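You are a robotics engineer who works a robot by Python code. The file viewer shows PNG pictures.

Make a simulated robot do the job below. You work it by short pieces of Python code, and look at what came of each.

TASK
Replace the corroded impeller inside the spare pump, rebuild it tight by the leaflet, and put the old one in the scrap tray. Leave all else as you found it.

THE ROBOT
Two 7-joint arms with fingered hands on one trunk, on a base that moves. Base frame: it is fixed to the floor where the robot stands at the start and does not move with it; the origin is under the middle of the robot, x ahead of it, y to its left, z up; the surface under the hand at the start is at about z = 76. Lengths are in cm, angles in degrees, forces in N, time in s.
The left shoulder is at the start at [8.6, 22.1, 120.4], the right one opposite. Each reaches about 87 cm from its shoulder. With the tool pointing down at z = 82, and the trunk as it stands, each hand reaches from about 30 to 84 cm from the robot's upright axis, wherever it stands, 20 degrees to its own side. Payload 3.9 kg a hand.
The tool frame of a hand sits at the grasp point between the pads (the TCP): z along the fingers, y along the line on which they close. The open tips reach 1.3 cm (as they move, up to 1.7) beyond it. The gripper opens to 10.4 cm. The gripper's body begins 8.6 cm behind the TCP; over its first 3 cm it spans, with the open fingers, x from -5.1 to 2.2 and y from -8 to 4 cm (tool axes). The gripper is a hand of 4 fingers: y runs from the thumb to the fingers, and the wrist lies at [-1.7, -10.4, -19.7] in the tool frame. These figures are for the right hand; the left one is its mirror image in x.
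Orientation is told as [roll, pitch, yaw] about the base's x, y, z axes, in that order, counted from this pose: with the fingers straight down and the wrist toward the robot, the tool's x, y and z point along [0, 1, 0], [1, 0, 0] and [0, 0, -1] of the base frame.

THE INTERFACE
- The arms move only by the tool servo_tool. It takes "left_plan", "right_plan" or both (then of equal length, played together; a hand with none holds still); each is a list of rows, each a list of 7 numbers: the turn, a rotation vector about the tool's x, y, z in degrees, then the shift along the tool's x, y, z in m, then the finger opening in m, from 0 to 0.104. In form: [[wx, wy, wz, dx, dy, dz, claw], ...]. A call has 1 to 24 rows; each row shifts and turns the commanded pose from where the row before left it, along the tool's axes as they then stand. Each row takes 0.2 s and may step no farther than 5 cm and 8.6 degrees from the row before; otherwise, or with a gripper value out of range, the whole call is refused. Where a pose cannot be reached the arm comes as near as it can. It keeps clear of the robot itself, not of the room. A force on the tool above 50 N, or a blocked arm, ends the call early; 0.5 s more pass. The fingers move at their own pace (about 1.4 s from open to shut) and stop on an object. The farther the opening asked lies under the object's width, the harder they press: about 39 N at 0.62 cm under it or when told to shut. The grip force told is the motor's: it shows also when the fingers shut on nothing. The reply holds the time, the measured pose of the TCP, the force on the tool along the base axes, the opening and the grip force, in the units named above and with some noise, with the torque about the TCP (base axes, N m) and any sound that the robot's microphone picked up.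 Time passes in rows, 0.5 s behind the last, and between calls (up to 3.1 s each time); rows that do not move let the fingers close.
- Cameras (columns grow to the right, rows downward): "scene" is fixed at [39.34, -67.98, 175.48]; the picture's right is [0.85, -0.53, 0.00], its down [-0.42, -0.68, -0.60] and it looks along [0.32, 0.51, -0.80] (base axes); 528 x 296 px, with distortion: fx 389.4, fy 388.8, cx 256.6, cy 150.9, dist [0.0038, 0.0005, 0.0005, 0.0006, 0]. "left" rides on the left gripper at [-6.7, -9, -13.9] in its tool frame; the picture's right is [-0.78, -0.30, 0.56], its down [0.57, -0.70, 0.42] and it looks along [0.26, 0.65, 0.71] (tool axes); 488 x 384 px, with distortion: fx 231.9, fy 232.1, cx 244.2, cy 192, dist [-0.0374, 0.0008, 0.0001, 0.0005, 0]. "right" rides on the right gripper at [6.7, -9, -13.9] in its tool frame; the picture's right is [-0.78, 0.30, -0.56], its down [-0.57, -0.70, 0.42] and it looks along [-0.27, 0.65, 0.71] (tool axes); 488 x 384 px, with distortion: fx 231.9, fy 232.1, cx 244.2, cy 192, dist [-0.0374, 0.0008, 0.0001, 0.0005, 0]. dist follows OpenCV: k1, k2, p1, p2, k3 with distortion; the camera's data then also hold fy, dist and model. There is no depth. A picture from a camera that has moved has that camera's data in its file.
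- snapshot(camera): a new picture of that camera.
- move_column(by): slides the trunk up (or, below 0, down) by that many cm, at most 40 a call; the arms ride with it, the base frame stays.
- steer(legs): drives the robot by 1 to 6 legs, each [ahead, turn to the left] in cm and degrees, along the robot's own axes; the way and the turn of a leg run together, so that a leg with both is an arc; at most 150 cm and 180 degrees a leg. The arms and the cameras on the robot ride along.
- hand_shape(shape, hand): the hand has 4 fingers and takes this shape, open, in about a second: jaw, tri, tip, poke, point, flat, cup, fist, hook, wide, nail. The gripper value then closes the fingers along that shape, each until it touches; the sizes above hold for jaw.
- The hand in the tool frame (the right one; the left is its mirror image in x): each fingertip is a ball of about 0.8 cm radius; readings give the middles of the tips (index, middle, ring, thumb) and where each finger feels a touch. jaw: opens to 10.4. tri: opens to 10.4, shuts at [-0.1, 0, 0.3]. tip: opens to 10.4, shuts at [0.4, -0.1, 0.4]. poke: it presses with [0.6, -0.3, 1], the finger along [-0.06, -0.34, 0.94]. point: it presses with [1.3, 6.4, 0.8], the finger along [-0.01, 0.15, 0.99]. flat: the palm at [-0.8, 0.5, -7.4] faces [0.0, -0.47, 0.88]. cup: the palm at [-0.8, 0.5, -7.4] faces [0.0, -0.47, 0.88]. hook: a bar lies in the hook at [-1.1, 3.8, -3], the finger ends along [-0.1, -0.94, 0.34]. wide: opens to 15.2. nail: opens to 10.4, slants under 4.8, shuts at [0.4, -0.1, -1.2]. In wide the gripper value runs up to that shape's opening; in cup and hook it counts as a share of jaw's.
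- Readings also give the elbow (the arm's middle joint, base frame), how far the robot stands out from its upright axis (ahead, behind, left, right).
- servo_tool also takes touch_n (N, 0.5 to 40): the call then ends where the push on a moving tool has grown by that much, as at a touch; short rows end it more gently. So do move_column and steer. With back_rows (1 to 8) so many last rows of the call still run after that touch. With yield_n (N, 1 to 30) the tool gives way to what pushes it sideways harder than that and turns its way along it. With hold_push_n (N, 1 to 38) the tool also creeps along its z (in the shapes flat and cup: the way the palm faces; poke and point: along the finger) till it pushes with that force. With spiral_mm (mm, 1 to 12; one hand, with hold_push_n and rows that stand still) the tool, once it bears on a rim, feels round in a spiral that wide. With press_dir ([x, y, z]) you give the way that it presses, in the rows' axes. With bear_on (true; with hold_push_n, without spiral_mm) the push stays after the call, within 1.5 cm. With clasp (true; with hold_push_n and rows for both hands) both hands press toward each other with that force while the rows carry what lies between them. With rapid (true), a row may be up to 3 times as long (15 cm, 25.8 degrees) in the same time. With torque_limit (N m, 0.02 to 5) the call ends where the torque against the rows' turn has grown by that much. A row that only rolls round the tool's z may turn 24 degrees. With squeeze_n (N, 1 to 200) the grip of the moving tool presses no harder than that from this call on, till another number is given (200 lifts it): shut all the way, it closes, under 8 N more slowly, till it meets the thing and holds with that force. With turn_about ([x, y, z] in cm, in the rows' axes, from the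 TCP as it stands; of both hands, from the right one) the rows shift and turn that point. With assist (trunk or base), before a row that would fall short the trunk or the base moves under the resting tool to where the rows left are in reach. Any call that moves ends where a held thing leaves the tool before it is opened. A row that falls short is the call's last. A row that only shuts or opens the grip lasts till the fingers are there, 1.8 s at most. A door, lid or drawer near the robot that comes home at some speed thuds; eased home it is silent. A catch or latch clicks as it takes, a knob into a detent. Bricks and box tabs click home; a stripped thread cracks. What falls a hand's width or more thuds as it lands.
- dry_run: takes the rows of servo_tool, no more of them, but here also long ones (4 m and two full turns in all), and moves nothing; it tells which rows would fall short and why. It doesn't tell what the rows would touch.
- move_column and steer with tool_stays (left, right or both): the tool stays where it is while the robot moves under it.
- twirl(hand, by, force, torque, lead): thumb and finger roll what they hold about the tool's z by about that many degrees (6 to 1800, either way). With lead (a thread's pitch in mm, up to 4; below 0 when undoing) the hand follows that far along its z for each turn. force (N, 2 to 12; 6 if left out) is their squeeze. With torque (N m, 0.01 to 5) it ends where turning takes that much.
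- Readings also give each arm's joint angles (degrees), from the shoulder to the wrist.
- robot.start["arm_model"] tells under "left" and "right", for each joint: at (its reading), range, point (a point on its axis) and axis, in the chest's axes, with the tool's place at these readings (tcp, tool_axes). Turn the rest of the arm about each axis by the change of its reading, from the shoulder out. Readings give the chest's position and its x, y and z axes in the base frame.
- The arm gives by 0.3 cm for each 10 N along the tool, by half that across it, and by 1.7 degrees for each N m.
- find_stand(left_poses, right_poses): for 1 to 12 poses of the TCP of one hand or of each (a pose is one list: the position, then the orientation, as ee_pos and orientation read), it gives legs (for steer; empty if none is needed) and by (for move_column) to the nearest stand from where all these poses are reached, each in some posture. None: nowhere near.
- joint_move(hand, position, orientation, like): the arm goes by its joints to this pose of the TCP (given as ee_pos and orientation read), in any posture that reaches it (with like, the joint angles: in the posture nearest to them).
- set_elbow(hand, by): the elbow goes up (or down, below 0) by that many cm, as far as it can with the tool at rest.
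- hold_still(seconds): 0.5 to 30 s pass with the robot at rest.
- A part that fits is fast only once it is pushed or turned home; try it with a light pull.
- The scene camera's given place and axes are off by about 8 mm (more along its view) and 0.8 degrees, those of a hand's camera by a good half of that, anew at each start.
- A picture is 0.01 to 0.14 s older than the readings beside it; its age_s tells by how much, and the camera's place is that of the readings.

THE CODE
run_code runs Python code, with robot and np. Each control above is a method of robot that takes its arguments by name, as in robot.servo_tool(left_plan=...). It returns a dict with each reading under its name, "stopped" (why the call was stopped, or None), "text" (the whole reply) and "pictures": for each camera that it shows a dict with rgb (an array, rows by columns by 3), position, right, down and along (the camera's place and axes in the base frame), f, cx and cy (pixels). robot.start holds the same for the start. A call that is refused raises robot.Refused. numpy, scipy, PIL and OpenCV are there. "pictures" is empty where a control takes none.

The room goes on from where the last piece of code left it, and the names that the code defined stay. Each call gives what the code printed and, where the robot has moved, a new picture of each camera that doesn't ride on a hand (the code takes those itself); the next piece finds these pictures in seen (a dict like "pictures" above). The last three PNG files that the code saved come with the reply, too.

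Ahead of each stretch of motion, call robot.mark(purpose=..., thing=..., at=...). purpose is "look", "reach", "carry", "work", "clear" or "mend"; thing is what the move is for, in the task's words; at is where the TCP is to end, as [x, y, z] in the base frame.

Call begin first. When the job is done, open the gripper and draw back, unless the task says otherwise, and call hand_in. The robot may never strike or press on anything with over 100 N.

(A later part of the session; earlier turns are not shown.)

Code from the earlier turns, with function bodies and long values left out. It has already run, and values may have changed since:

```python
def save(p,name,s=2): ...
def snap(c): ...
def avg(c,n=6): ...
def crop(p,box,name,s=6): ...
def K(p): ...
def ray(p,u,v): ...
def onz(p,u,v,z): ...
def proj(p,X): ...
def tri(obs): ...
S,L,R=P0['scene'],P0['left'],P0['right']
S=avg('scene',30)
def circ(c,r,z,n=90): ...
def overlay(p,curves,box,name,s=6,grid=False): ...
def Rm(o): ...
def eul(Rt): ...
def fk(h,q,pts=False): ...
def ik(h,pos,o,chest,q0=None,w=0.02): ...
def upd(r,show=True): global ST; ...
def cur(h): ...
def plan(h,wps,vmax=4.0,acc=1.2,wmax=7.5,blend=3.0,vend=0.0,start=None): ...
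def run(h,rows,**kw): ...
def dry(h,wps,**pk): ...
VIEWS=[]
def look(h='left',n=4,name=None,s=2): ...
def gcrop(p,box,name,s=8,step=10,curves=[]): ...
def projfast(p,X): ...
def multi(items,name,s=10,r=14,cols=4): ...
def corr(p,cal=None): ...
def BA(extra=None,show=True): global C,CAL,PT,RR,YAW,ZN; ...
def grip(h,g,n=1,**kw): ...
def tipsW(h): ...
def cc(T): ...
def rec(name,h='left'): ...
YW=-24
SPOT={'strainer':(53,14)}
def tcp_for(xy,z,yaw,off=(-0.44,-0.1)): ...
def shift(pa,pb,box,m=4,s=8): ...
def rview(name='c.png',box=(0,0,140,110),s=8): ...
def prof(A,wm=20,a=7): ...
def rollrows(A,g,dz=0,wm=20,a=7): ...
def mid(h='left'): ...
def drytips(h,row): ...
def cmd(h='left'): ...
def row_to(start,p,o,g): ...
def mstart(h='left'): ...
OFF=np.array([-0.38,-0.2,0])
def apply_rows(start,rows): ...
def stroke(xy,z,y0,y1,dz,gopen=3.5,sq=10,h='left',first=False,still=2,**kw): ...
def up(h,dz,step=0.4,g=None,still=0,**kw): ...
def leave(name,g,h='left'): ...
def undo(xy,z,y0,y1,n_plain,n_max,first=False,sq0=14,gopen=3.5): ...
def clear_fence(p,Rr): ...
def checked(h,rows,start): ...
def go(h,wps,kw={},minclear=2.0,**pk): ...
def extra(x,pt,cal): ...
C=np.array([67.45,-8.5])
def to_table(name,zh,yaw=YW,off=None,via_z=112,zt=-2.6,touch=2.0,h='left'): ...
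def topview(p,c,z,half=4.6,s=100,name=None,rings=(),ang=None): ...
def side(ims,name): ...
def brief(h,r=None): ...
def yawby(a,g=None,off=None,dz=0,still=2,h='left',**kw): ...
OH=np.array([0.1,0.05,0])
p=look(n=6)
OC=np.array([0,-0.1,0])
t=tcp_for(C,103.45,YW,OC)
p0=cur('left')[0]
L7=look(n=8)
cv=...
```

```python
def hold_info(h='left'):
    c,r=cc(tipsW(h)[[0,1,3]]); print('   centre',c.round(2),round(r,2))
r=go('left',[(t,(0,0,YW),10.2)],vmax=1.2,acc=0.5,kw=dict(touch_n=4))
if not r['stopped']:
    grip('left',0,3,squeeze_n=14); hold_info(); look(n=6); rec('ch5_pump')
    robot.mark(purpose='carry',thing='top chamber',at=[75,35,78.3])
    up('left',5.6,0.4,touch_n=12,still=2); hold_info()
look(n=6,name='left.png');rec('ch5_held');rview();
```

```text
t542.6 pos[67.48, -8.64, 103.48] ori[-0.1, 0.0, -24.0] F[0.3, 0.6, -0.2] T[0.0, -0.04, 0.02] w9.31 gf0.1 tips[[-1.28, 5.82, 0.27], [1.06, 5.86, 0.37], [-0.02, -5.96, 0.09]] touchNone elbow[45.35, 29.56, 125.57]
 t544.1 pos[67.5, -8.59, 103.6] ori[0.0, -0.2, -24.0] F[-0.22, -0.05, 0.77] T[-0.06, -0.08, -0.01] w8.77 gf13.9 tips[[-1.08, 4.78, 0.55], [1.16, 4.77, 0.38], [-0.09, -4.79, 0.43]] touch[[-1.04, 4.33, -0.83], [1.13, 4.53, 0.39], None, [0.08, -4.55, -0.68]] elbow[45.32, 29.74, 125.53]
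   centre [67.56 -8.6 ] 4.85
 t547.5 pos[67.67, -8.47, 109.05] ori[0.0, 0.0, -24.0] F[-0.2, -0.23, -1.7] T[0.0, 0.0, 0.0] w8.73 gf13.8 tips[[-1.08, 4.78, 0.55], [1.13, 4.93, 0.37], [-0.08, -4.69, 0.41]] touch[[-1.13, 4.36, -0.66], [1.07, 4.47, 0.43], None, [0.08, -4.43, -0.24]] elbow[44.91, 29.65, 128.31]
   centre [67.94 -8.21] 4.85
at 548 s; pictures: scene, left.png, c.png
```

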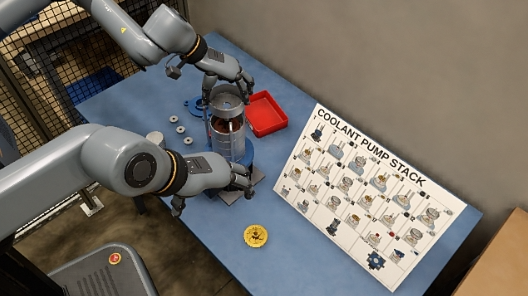

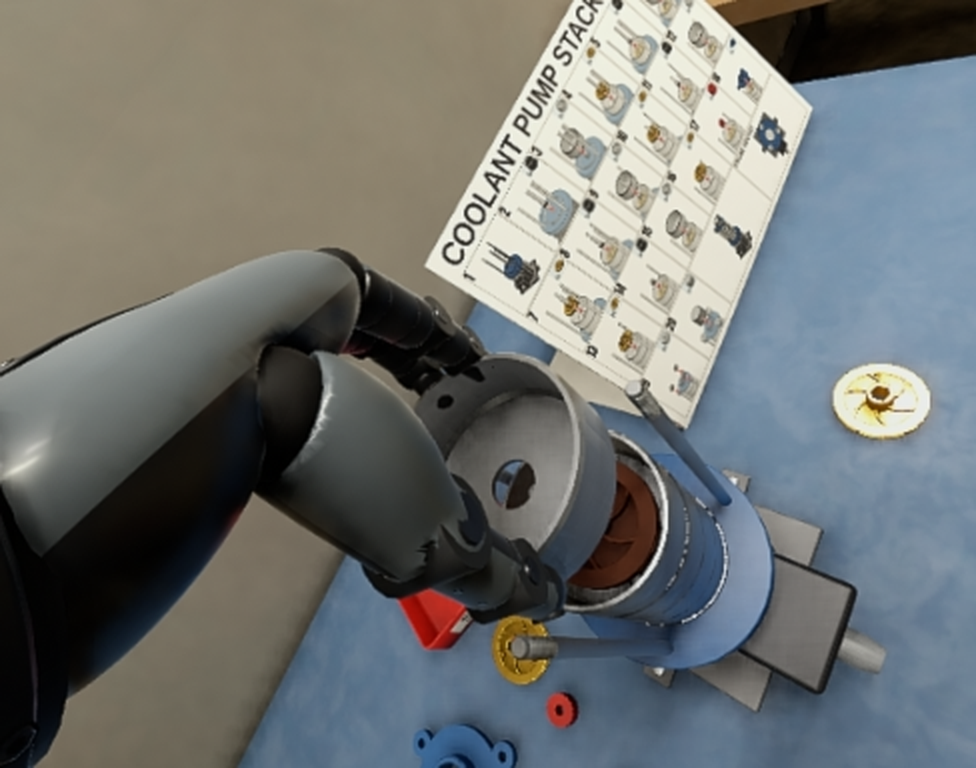

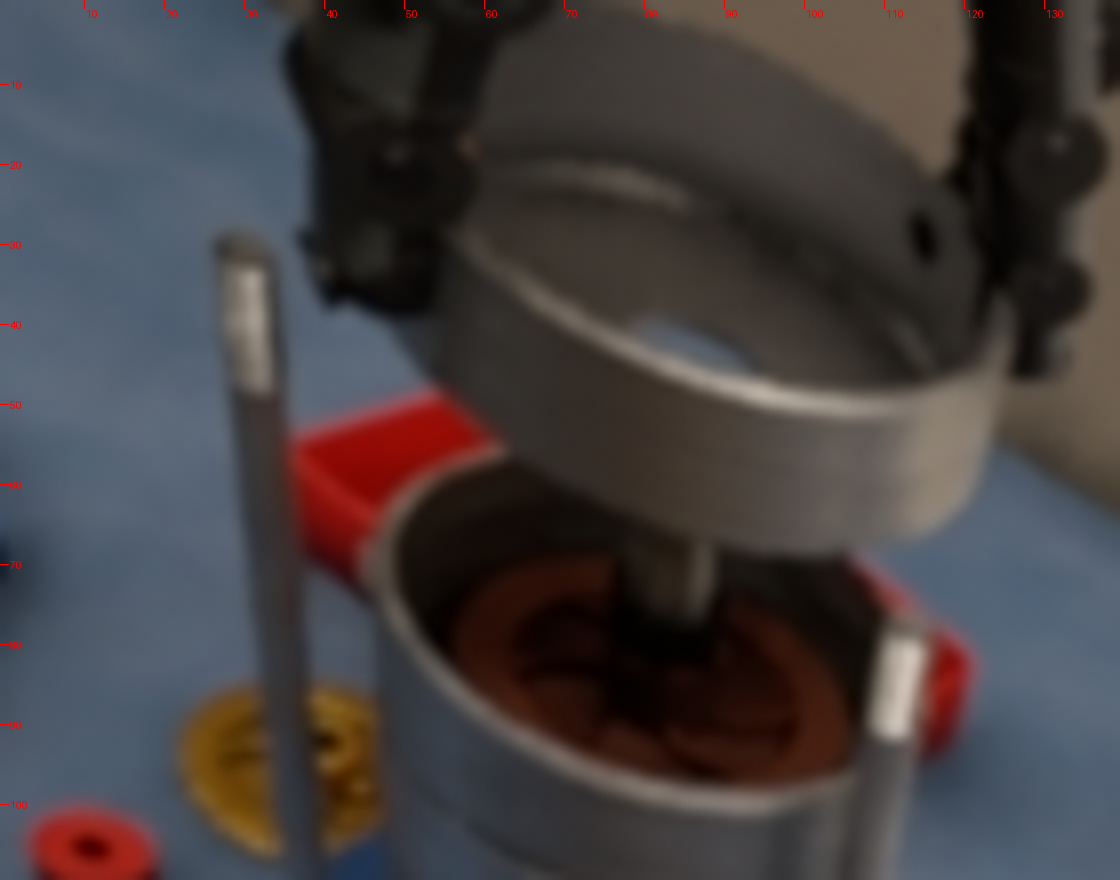

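```python
SPOT['ch5']=(75,35)
def to_table(name,zh,yaw=YW,off=None,via_z=112,zt=-2.6,touch=2.0,via=None):
    off=OFF if off is None else off
    t=tcp_for(SPOT[name],zh,yaw,off); p,_=cur('left'); vz=max(via_z,p[2])
    via=via or (max(66,0.4*p[0]+0.6*t[0]),max(6,0.4*p[1]+0.6*t[1]),vz-2)
    r=go('left',[((p[0],p[1],vz),None,None),(via,(0,0,yaw),None),(t+[0,0,10],None,None),(t,None,None)],blend=6,vmax=4.6)
    if r['stopped']: return r
    look()
    r=up('left',zt,0.2,touch_n=touch); look(); rec(name+'_table'); return r
to_table('ch5',79.6,off=OC,via_z=113.5,zt=-2.0,touch=3,via=(73,14,110))
save(VIEWS[-1],'left.png'); rview();
```

```text
t551.6 pos[75.12, 35.02, 79.49] ori[0.0, 0.0, -24.0] F[0.8, 0.1, -1.9] T[-0.05, 0.01, 0.04] w8.72 gf13.7 tips[[-1.08, 4.78, 0.55], [1.13, 4.93, 0.37], [-0.08, -4.69, 0.41]] touch[[-1.12, 4.45, -0.7], [1.14, 4.58, 0.33], None, [0.01, -4.28, -0.18]] elbow[35.37, 44.43, 116.14]
 t553.5 pos[75.03, 34.97, 78.7] ori[0.0, -0.1, -24.0] F[0.2, 0.3, -0.5] T[-0.06, -0.05, -0.01] w8.73 gf13.8 tips[[-1.08, 4.78, 0.55], [1.13, 4.93, 0.37], [-0.08, -4.69, 0.41]] touch[[-1.1, 4.43, -0.72], [1.12, 4.58, 0.41], None, [-0.03, -4.29, -0.16]] elbow[35.86, 43.66, 115.59]
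  STOP: stopped in row 7 (left hand): the force on the tool changed by as much as was asked; the commanded pose now li
at 553 s; pictures: scene, left.png, c.png
```

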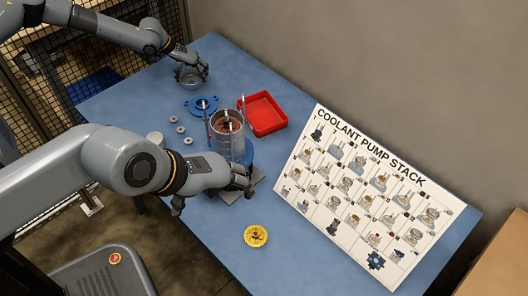

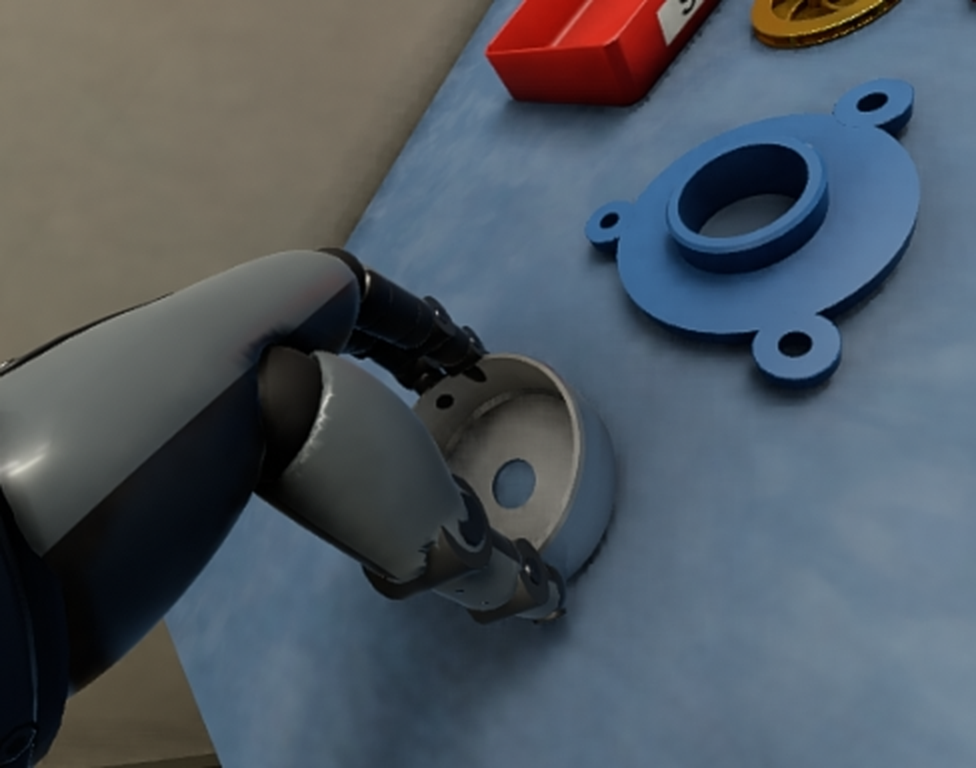

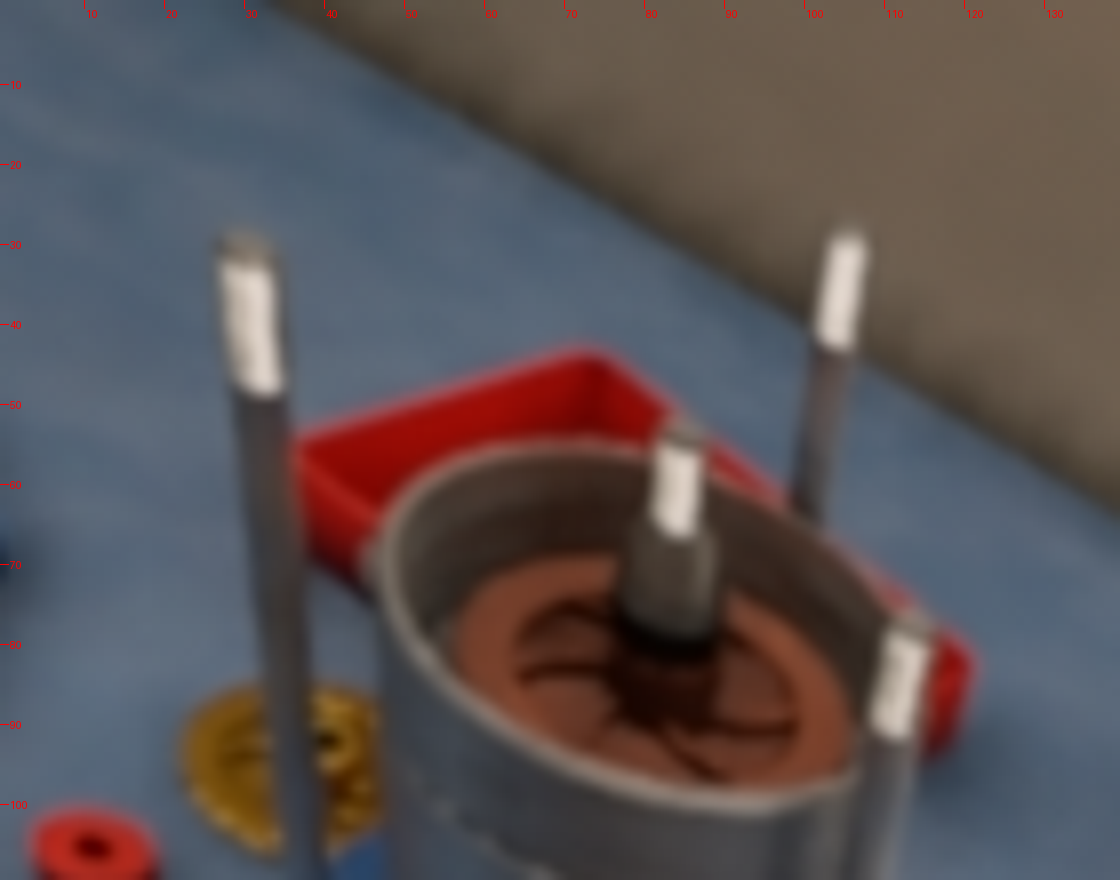

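```python
leave('top chamber',10.2); look(); rec('ch5_left')
t=tcp_for(C,102.1,YW,OH)
robot.mark(purpose='reach',thing='black spacer',at=list(t))
p0=cur('left')[0]
go('left',[(p0+[0,0,10],None,None),((73,14,110),None,4),(t+[0,0,11],(0,0,YW),2.4),(t+[0,0,5.8],None,2.4)],blend=5,vmax=4.6)
L8=look(n=10)
cv=[circ(C,4.4,101.3),circ(C,.9,102.05),circ(C,.9,100.85),circ(C,.9,99.65),circ(C,3.25,99.65),circ(C,.27,105.63)]
def bright(p,g=0.6):
    q=dict(p);q['rgb']=255*(np.array(p['rgb'],float)/255)**g;return q
gcrop(corr(bright(L8)),(235,205,345,310),'a.png',10,curves=cv)
gcrop(corr(bright(avg('right',10)|{'hand':'right'})),(50,45,115,105),'c.png',14,curves=cv);
```

```text
t555.2 pos[75.04, 34.97, 78.68] ori[0.0, 0.0, -24.0] F[-0.13, -0.13, 0.04] T[0.0, -0.01, 0.02] w10.24 gf0.1 tips[[-1.16, 5.91, 0.3], [1.1, 5.88, 0.35], [-0.04, -5.92, 0.08]] touchNone elbow[35.86, 43.66, 115.59]
 t559.6 pos[67.44, -8.44, 107.82] ori[0.1, 0.0, -24.0] F[1.0, -0.2, 0.2] T[0.0, 0.0, 0.0] w2.42 gf0.0 tips[[-0.9, 1.94, 0.42], [1.12, 1.92, 0.35], [0.06, -2.03, 0.27]] touchNone elbow[44.93, 29.95, 127.91]
at 560 s; pictures: scene, a.png, c.png
```

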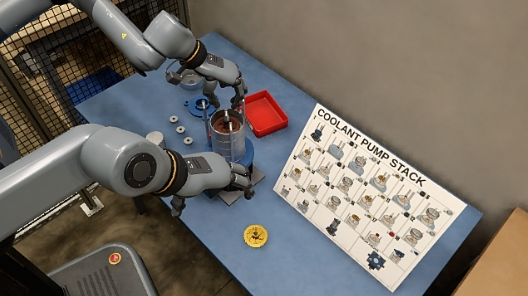

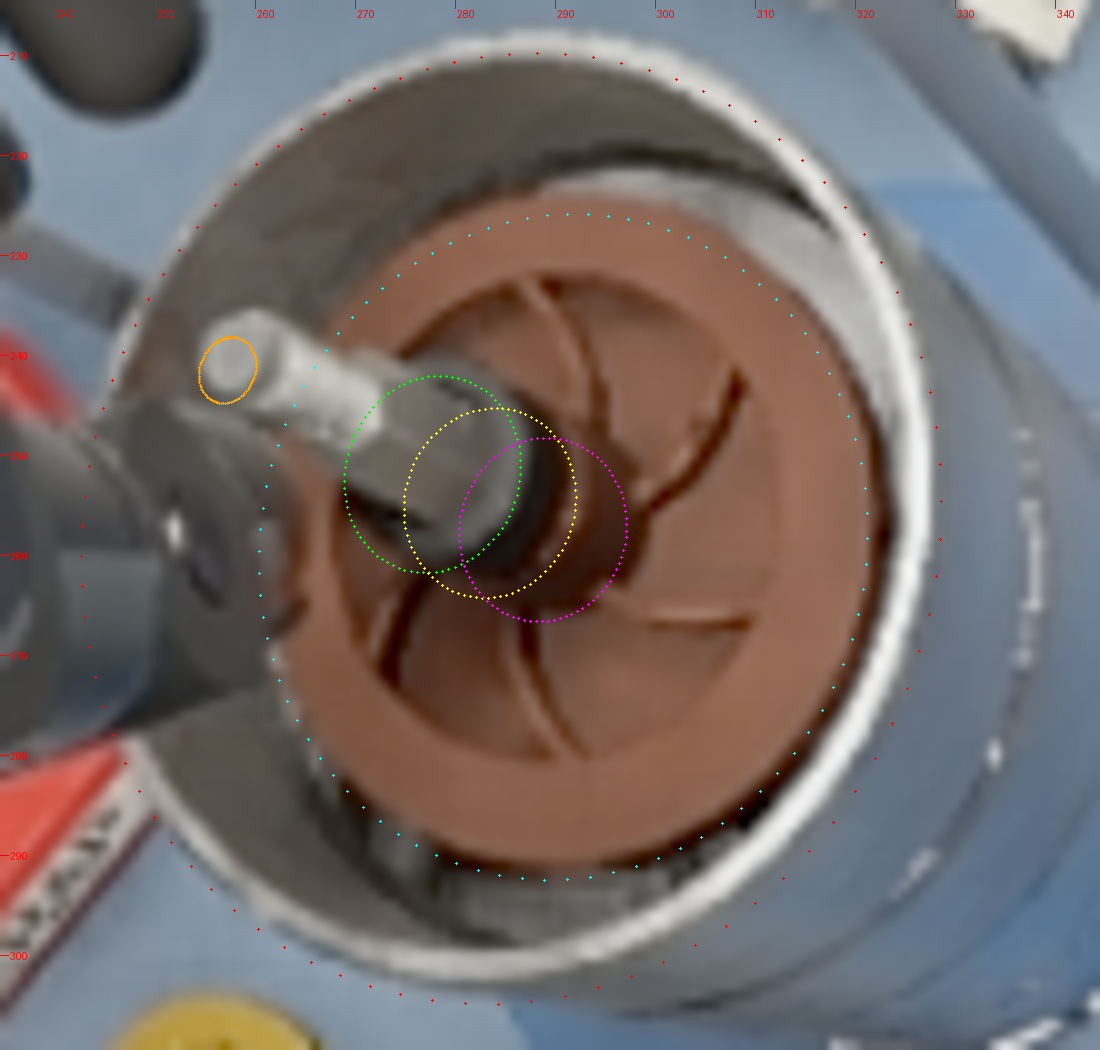

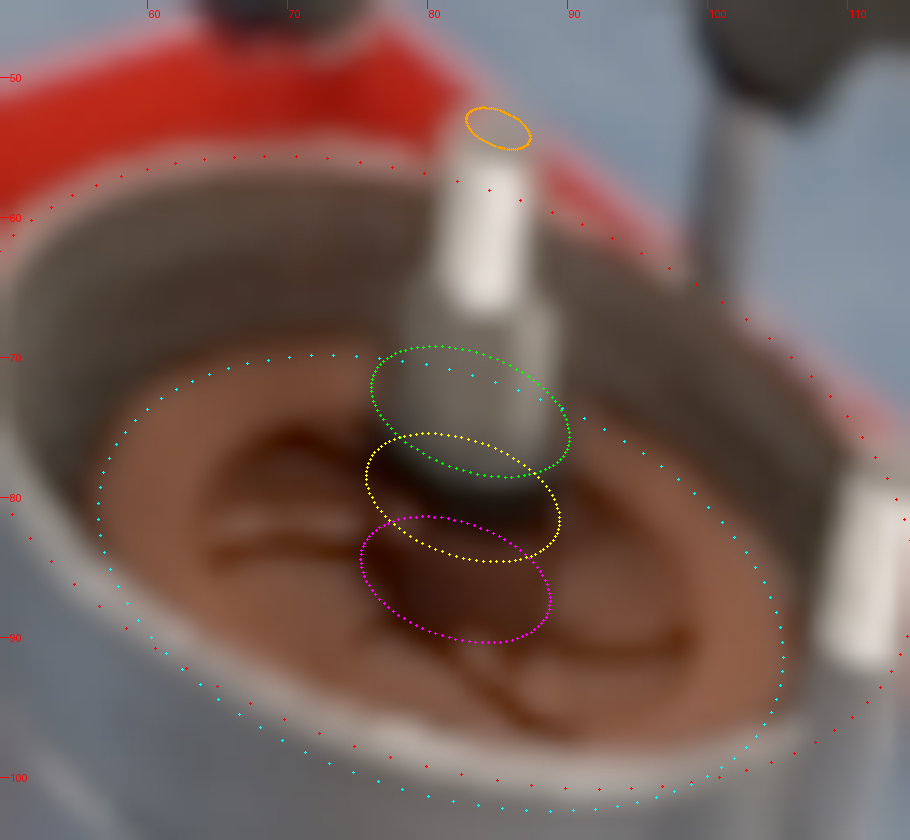

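```python
t=tcp_for(C,102.05,YW,OH)
r=go('left',[(t+[0,0,1.5],(0,0,YW),2.1),(t,None,2.1)],vmax=1.0,acc=0.5,blend=0.3,kw=dict(touch_n=3))
if not r['stopped']:
    grip('left',0,3,squeeze_n=8); hold_info(); p=look(n=6); rec('sp5_pump'); gcrop(corr(bright(p)),(200,160,340,300),'b.png',6)
    robot.mark(purpose='carry',thing='black spacer',at=[56,5,77.3])
    up('left',5.8,0.4,touch_n=5,still=2); hold_info()
p=look(n=6);rec('sp5_held');gcrop(corr(bright(p)),(200,160,340,300),'a.png',6);rview();
```

```text
t562.5 pos[67.49, -8.54, 102.15] ori[0.0, 0.0, -24.0] F[0.4, -0.3, -0.4] T[0.03, -0.02, 0.03] w1.98 gf0.1 tips[[-0.82, 1.85, 0.37], [1.04, 1.87, 0.34], [0.07, -1.97, 0.32]] touchNone elbow[45.51, 29.58, 124.71]
 t564.2 pos[67.38, -8.51, 102.11] ori[0.0, 0.0, -24.0] F[-0.84, 0.07, 0.06] T[0.0, -0.02, 0.02] w1.03 gf6.4 tips[[-0.77, 1.32, 0.37], [1.1, 1.19, 0.42], [-0.01, -1.38, 0.39]] touch[[-0.37, 0.77, 0.47], [0.61, 0.93, 0.48], None, [0.08, -0.86, 0.24]] elbow[45.49, 29.73, 124.47]
   centre [67.51 -8.47] 1.49
 t567.7 pos[67.31, -8.5, 107.91] ori[0.0, 0.0, -24.0] F[0.57, -0.21, -0.28] T[0.03, -0.03, -0.03] w0.81 gf8.5 tips[[-0.77, 1.32, 0.37], [1.1, 1.19, 0.42], [0.03, -1.35, 0.3]] touch[[-0.48, 0.79, 0.38], [0.64, 0.97, 0.4], None, [0.07, -0.7, 0.31]] elbow[44.94, 30.05, 127.6]
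   centre [67.46 -8.47] 1.47
at 568 s; pictures: scene, b.png, a.png, c.png
```

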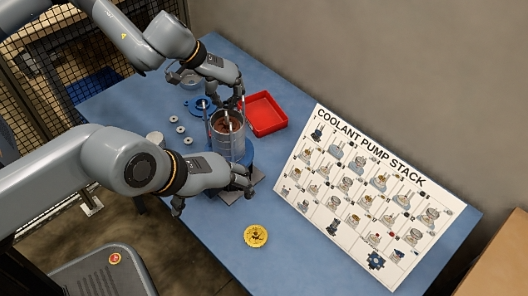

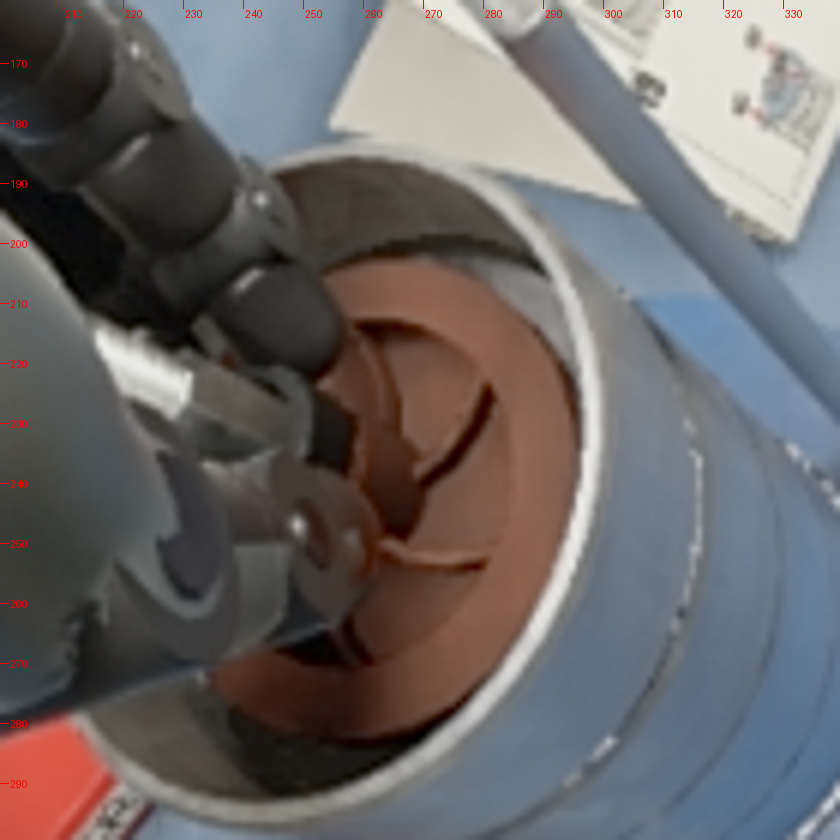

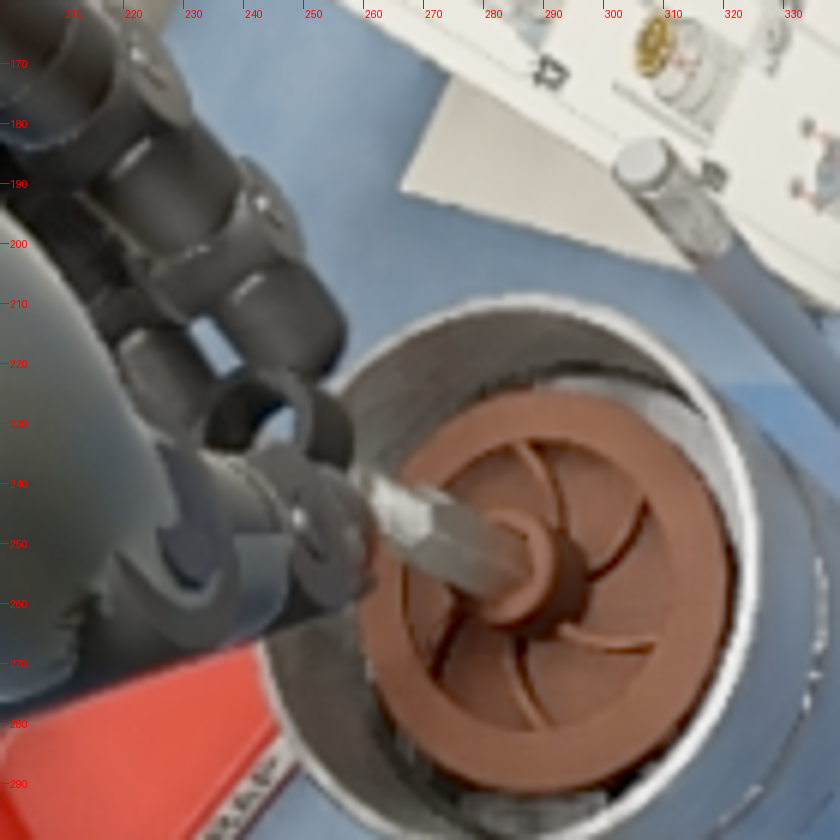

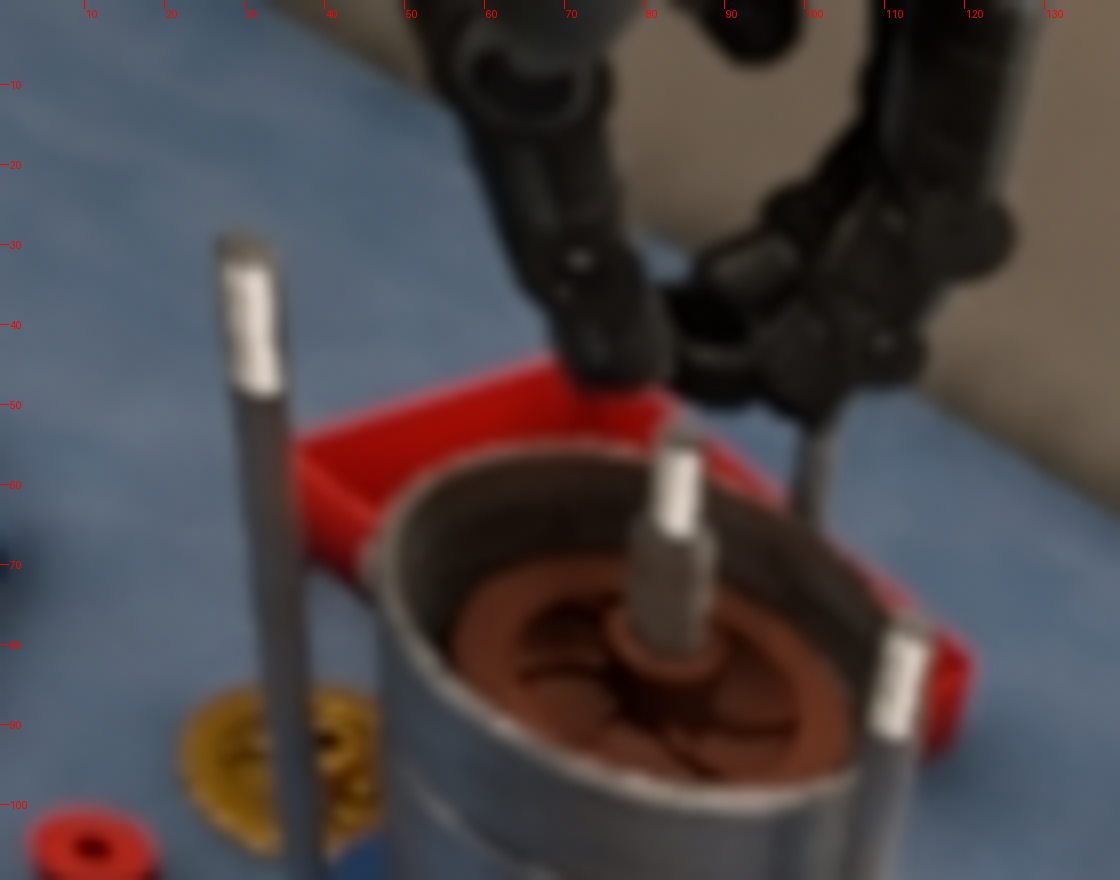

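```python
SPOT['sp5']=(56,5)
to_table('sp5',78.3,off=OH,via_z=112,zt=-1.6,touch=2.0,via=(60,5,109))
gcrop(corr(bright(VIEWS[-1])),(200,160,340,300),'a.png',6);
```

```text
t571.1 pos[55.91, 4.92, 78.33] ori[0.0, 0.0, -24.0] F[0.1, 0.0, 0.3] T[0.0, -0.03, 0.02] w0.77 gf8.1 tips[[-0.77, 1.32, 0.37], [1.12, 1.24, 0.39], [0.03, -1.35, 0.3]] touch[[-0.54, 0.86, 0.47], [0.59, 0.95, 0.38], None, [0.08, -0.72, 0.28]] elbow[37.21, 41.32, 111.6]
 t573.0 pos[55.97, 4.77, 77.32] ori[0.0, 0.1, -24.0] F[-0.3, 0.0, 0.4] T[-0.04, -0.01, 0.02] w0.84 gf8.4 tips[[-0.79, 1.18, 0.35], [1.11, 1.23, 0.39], [0.03, -1.35, 0.3]] touch[[-0.55, 0.79, 0.31], [0.68, 0.82, 0.35], None, [0.13, -0.74, 0.41]] elbow[37.27, 40.74, 110.94]
  STOP: stopped in row 7 (left hand): the force on the tool changed by as much as was asked; the commanded pose now li
at 573 s; pictures: scene, a.png
```

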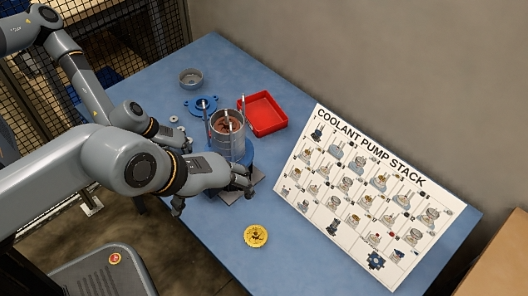

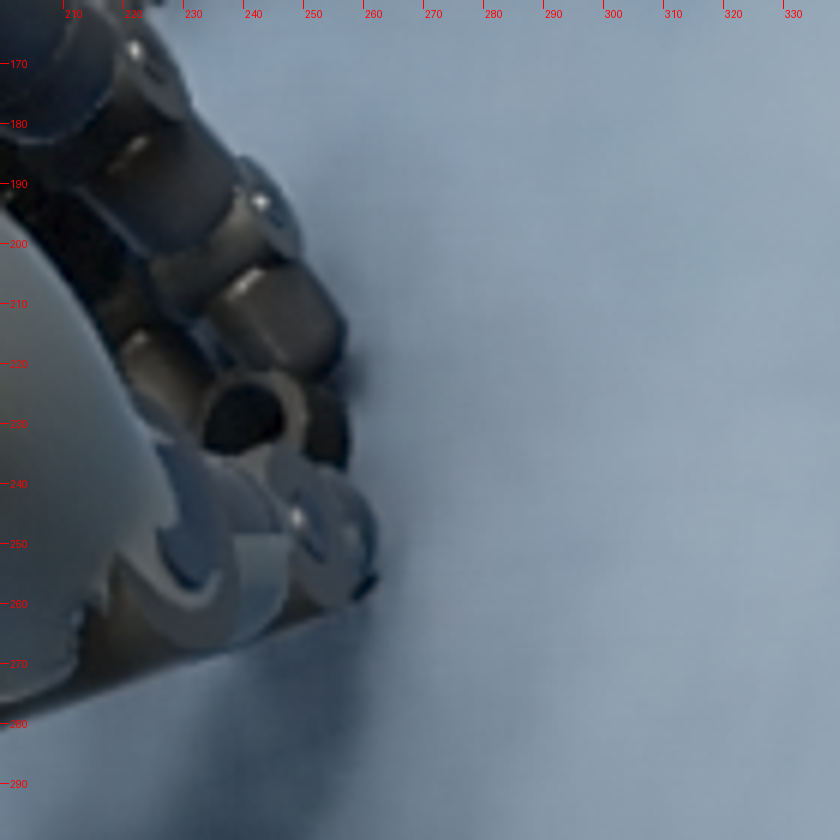

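```python
leave('black spacer',2.4); look(); rec('sp5_left')
t=tcp_for(C,101.05,-18,OH)
robot.mark(purpose='reach',thing='corroded impeller',at=list(t))
p0=cur('left')[0]
r=go('left',[(p0+[0,0,10],None,None),((60,5,110),None,None),(t+[0,0,11.5],(0,0,-18),1.95),(t+[0,0,6.3],None,1.95)],blend=5,vmax=4.6)
if not r['stopped']:
    r=go('left',[(t+[0,0,0.6],(0,0,-18),1.95)],vmax=1.0,acc=0.5,kw=dict(touch_n=3))
    if not r['stopped']: up('left',-0.9,0.15,touch_n=2.0)
p=look(n=6);gcrop(corr(bright(p)),(200,160,340,300),'a.png',6);rview();
```

```text
t574.4 pos[55.97, 4.8, 77.3] ori[0.0, 0.0, -24.0] F[0.26, 0.01, 0.49] T[0.01, 0.02, -0.01] w2.62 gf0.0 tips[[-0.84, 1.9, 0.39], [1.11, 2.03, 0.39], [-0.01, -2.13, 0.27]] touchNone elbow[37.23, 41.37, 110.83]
 t577.9 pos[67.36, -8.74, 107.39] ori[0.0, 0.3, -18.1] F[0.2, -0.3, 0.6] T[-0.01, 0.01, 0.0] w1.96 gf0.0 tips[[-0.76, 1.82, 0.43], [1.09, 1.84, 0.45], [-0.02, -1.8, 0.34]] touchNone elbow[44.84, 28.86, 127.47]
 t580.7 pos[67.48, -8.6, 101.54] ori[0.0, 0.4, -18.1] F[0.2, -1.3, -0.6] T[0.01, -0.01, 0.01] w1.96 gf0.1 tips[[-0.76, 1.82, 0.43], [1.09, 1.84, 0.45], [-0.02, -1.8, 0.34]] touchNone elbow[45.65, 28.96, 124.74]
 t582.4 pos[67.44, -8.73, 101.09] ori[0.0, 0.3, -18.1] F[-0.5, 1.2, 0.6] T[-0.04, -0.01, -0.01] w2.0 gf0.0 tips[[-0.76, 1.82, 0.43], [1.09, 1.84, 0.45], [-0.08, -1.87, 0.3]] touch[None, None, None, [-0.38, -2.18, 1.36]] elbow[45.51, 28.94, 124.66]
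  STOP: stopped in row 6 (left hand): the force on the tool changed by as much as was asked; the commanded pose now li
at 582 s; pictures: scene, a.png, c.png
```

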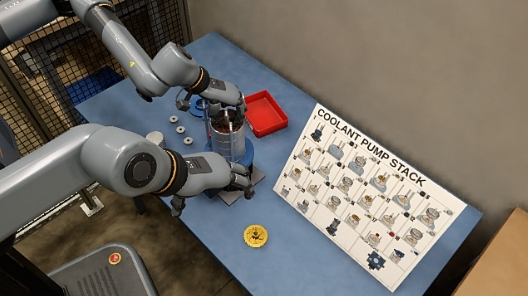

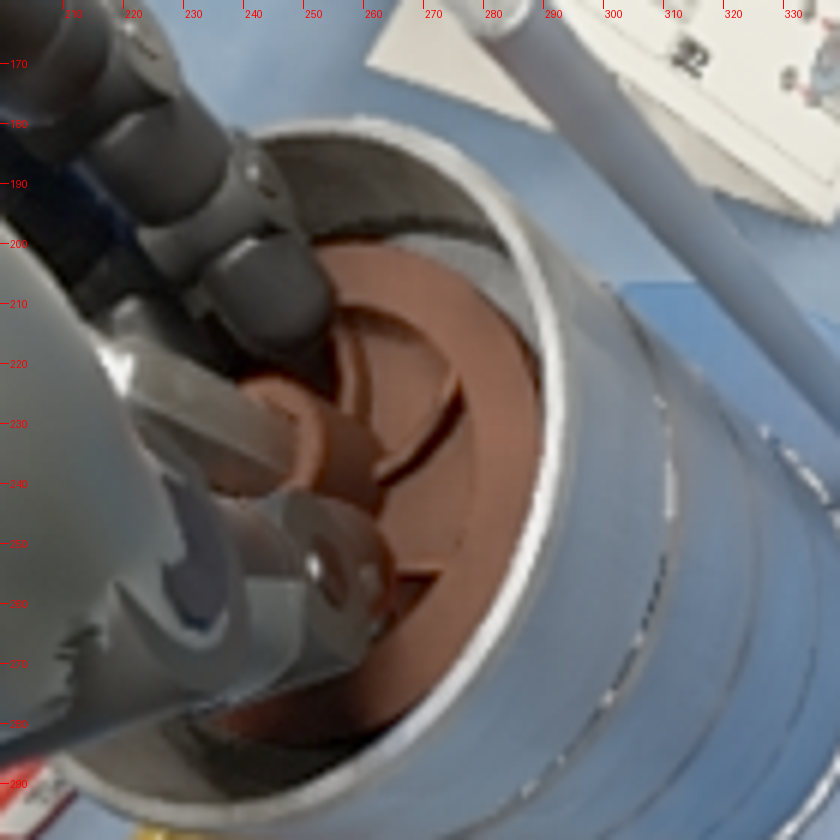

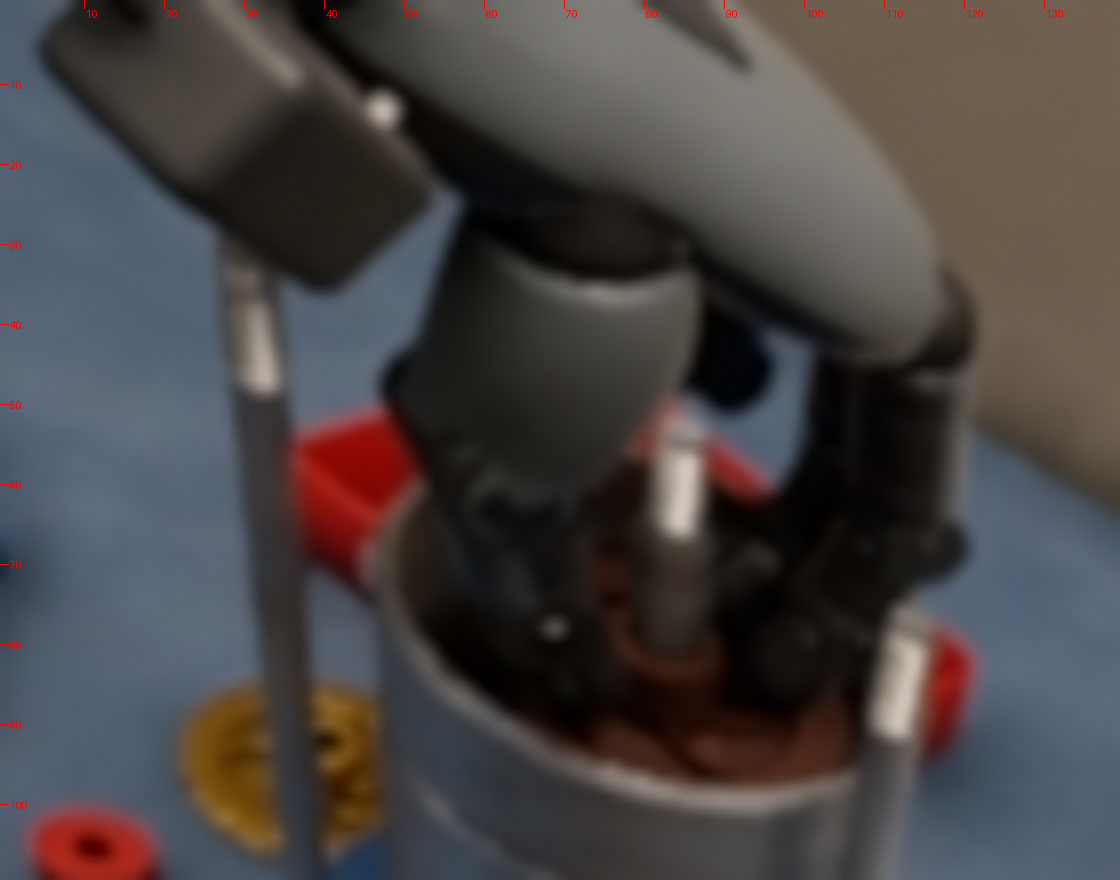

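```python
grip('left',0,3,squeeze_n=14); hold_info(); look(n=6); rec('old_pump')
robot.mark(purpose='carry',thing='corroded impeller',at=[87,7,78.3])
up('left',7.6,0.4,touch_n=8,still=2); hold_info()
p=look(n=6,name='left.png');rec('old_held');rview();
S2=avg('scene',8)|{'hand':'scene'}
print(tri([(corr(S),264.6,89.6),(corr(L),275.5,150.2)]),tri([(corr(S),288.0,117.7),(corr(L),320.5,119.0)]),tri([(corr(S),257.6,130.5),(corr(L),343.2,147.5)]),tri([(corr(S),236.3,99.6),(corr(L),293,174.5)]))
```

```text
t583.5 pos[67.38, -8.61, 101.18] ori[0.0, 0.3, -18.1] F[-0.23, 0.04, 0.91] T[-0.01, 0.03, -0.01] w0.79 gf10.2 tips[[-0.85, 1.31, 0.39], [1.1, 1.25, 0.41], [0.01, -1.37, 0.4]] touch[[-0.42, 0.96, 0.4], [0.59, 0.88, 0.4], None, [-0.01, -0.76, 0.25]] elbow[45.57, 28.92, 124.2]
   centre [67.53 -8.57] 1.51
 t587.8 pos[67.32, -8.49, 108.68] ori[0.0, 0.3, -18.1] F[0.14, 0.27, -1.06] T[0.02, 0.0, 0.0] w0.8 gf14.3 tips[[-0.78, 1.2, 0.41], [1.11, 1.21, 0.4], [0.01, -1.26, 0.25]] touch[[-0.32, 0.95, 0.48], [0.68, 0.88, 0.52], None, [-0.03, -0.78, 0.32]] elbow[45.08, 29.07, 127.81]
   centre [67.51 -8.37] 1.42
(array([94.06, 14.25, 80.25]), [0.01, 0.01]) (array([93.5 , -0.85, 79.97]), [0.25, 0.25]) (array([82.04,  0.11, 78.94]), [0.68, 0.68]) (array([82.4 , 14.03, 81.13]), [0.37, 0.37])
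at 588 s; pictures: scene, left.png, c.png
```

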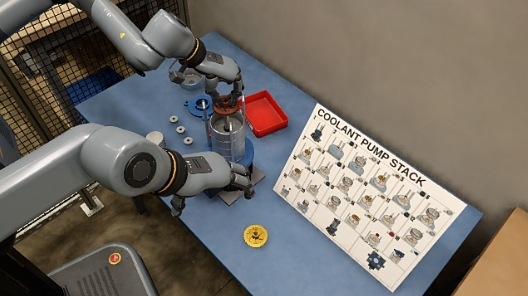

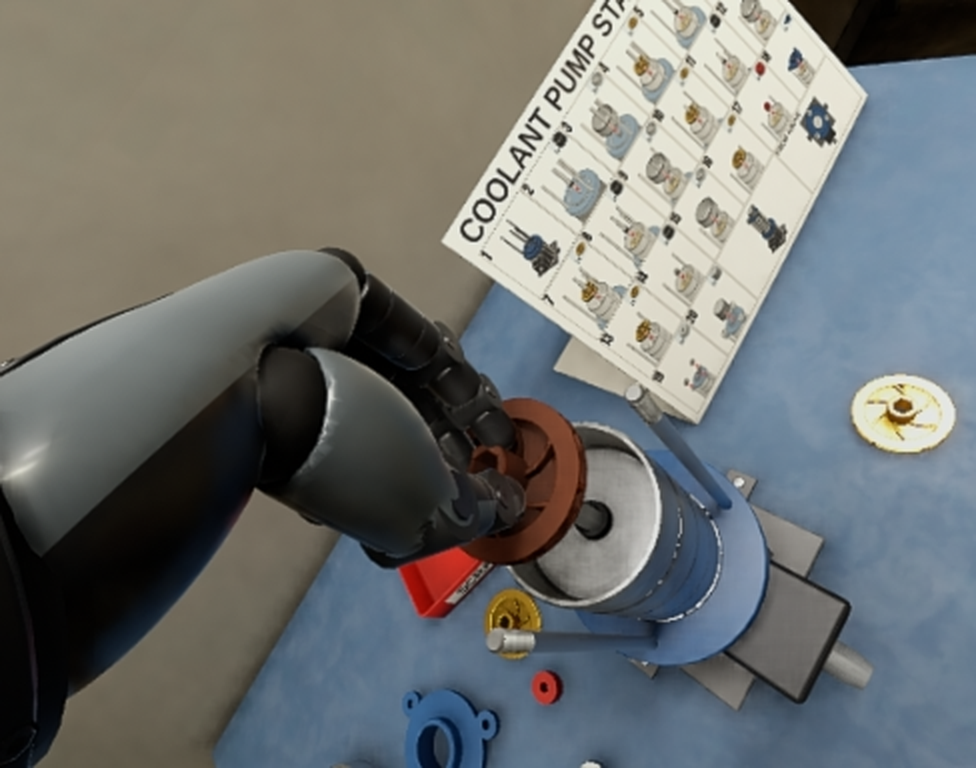

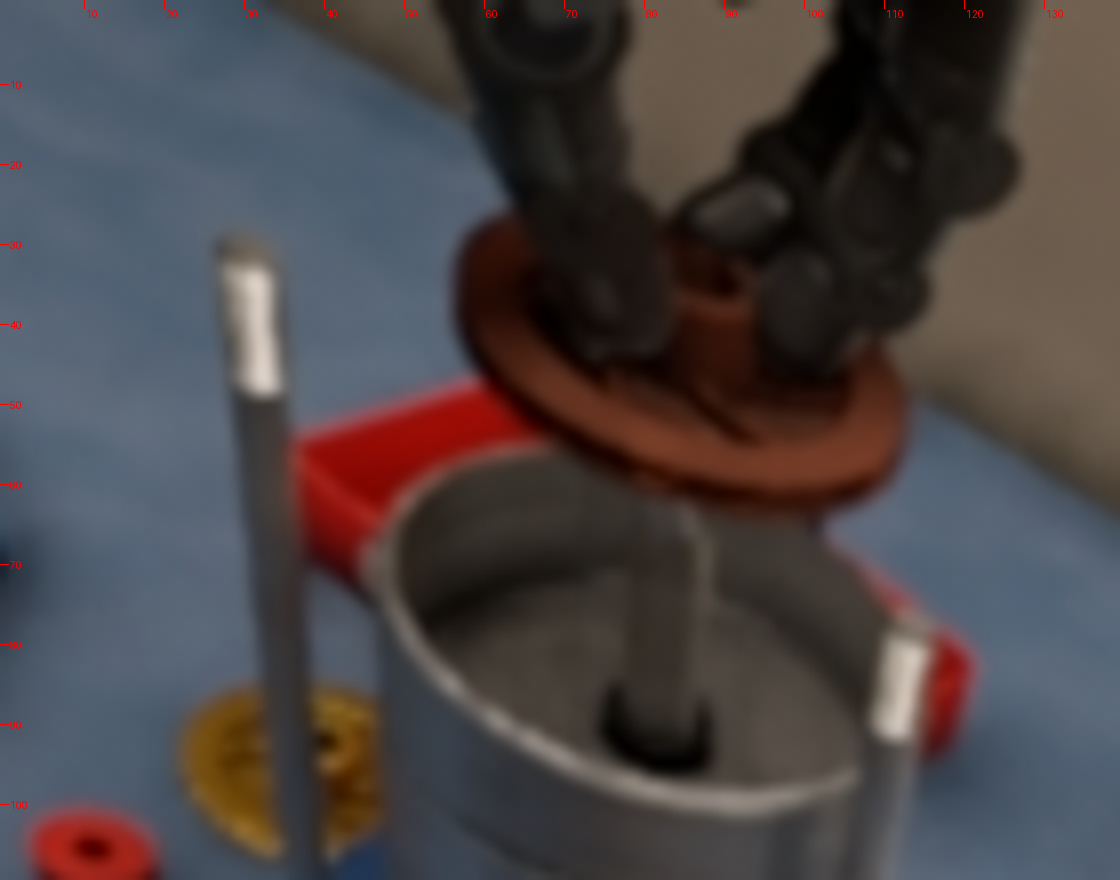

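```python
st=cmd()
for pitch in (-10,-14,-18,-22):
    t=np.array([87.8,7.5,78.6])
    wp=[((67.35,-8.5,113),None,None),((76,4,110),(0,-6,-12),None),(t+[-1,0,9],(0,pitch,-12),None),(t,None,None)]
    rows=plan('left',wp,start=st,blend=6,vmax=4.6); print(pitch,len(rows),robot.dry_run(left_plan=rows)['text'][:200],clear_fence(t,Rm((0,pitch,-12))))
```

```text
-10 15 every row is in reach
left fingertips at the last pose, as now bent (base frame): [[88.9, 6.5, 78.5], [89.2, 8.4, 78.4], [87.0, 10.8, 85.0], [86.6, 7.8, 78.1]] (np.float64(30.266840382861524), np.float64(62.83383582694781))
-14 15 every row is in reach
left fingertips at the last pose, as now bent (base frame): [[88.9, 6.5, 78.5], [89.2, 8.4, 78.5], [86.5, 10.9, 84.8], [86.7, 7.8, 78.0]] (np.float64(28.66420795673675), np.float64(62.137630517963494))
-18 15 every row is in reach
left fingertips at the last pose, as now bent (base frame): [[88.9, 6.5, 78.6], [89.2, 8.3, 78.6], [86.1, 10.9, 84.7], [86.7, 7.8, 77.9]] (np.float64(27.492084702774278), np.float64(61.57295499011786))
-22 15 every row is in reach
left fingertips at the last pose, as now bent (base frame): [[88.9, 6.5, 78.7], [89.2, 8.4, 78.7], [85.7, 11.0, 84.5], [86.8, 7.7, 77.9]] (np.float64(26.6310147275247), np.float64(61.14623649317765))
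at 588 s; pictures: scene
```

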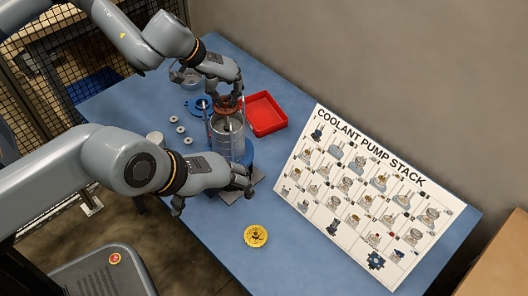

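```python
t=np.array([87.4,7.5,80.0])
r=go('left',[((67.35,-8.5,113),None,None),((76,4,110),(0,-6,-12),None),(t+[-0.5,0,9],(0,-12,-12),None),(t,None,None)],blend=6,vmax=4.6)
look(name='left.png')
if not r['stopped']: up('left',-2.0,0.2,touch_n=2.5)
look(name='a.png');
```

```text
t591.3 pos[87.28, 7.73, 79.94] ori[-0.2, -11.8, -12.1] F[-0.7, -0.4, -0.4] T[0.05, 0.02, 0.02] w0.8 gf13.7 tips[[-0.78, 1.2, 0.41], [1.11, 1.21, 0.4], [0.01, -1.26, 0.25]] touch[[-0.39, 0.99, 0.39], [0.68, 0.92, 0.46], None, [0.01, -0.73, 0.27]] elbow[43.92, 26.05, 109.58]
 t593.3 pos[87.47, 7.49, 79.09] ori[-0.2, -11.8, -12.1] F[-0.5, 0.1, -0.3] T[0.03, 0.07, 0.02] w0.8 gf14.3 tips[[-0.78, 1.2, 0.41], [1.11, 1.21, 0.4], [0.01, -1.26, 0.25]] touch[[-0.49, 1.02, 0.41], [0.74, 0.95, 0.53], None, [-0.13, -0.93, 0.42]] elbow[43.88, 25.16, 108.83]
  STOP: stopped in row 8 (left hand): the force on the tool changed by as much as was asked; the commanded pose now li
at 593 s; pictures: scene, left.png, a.png
```

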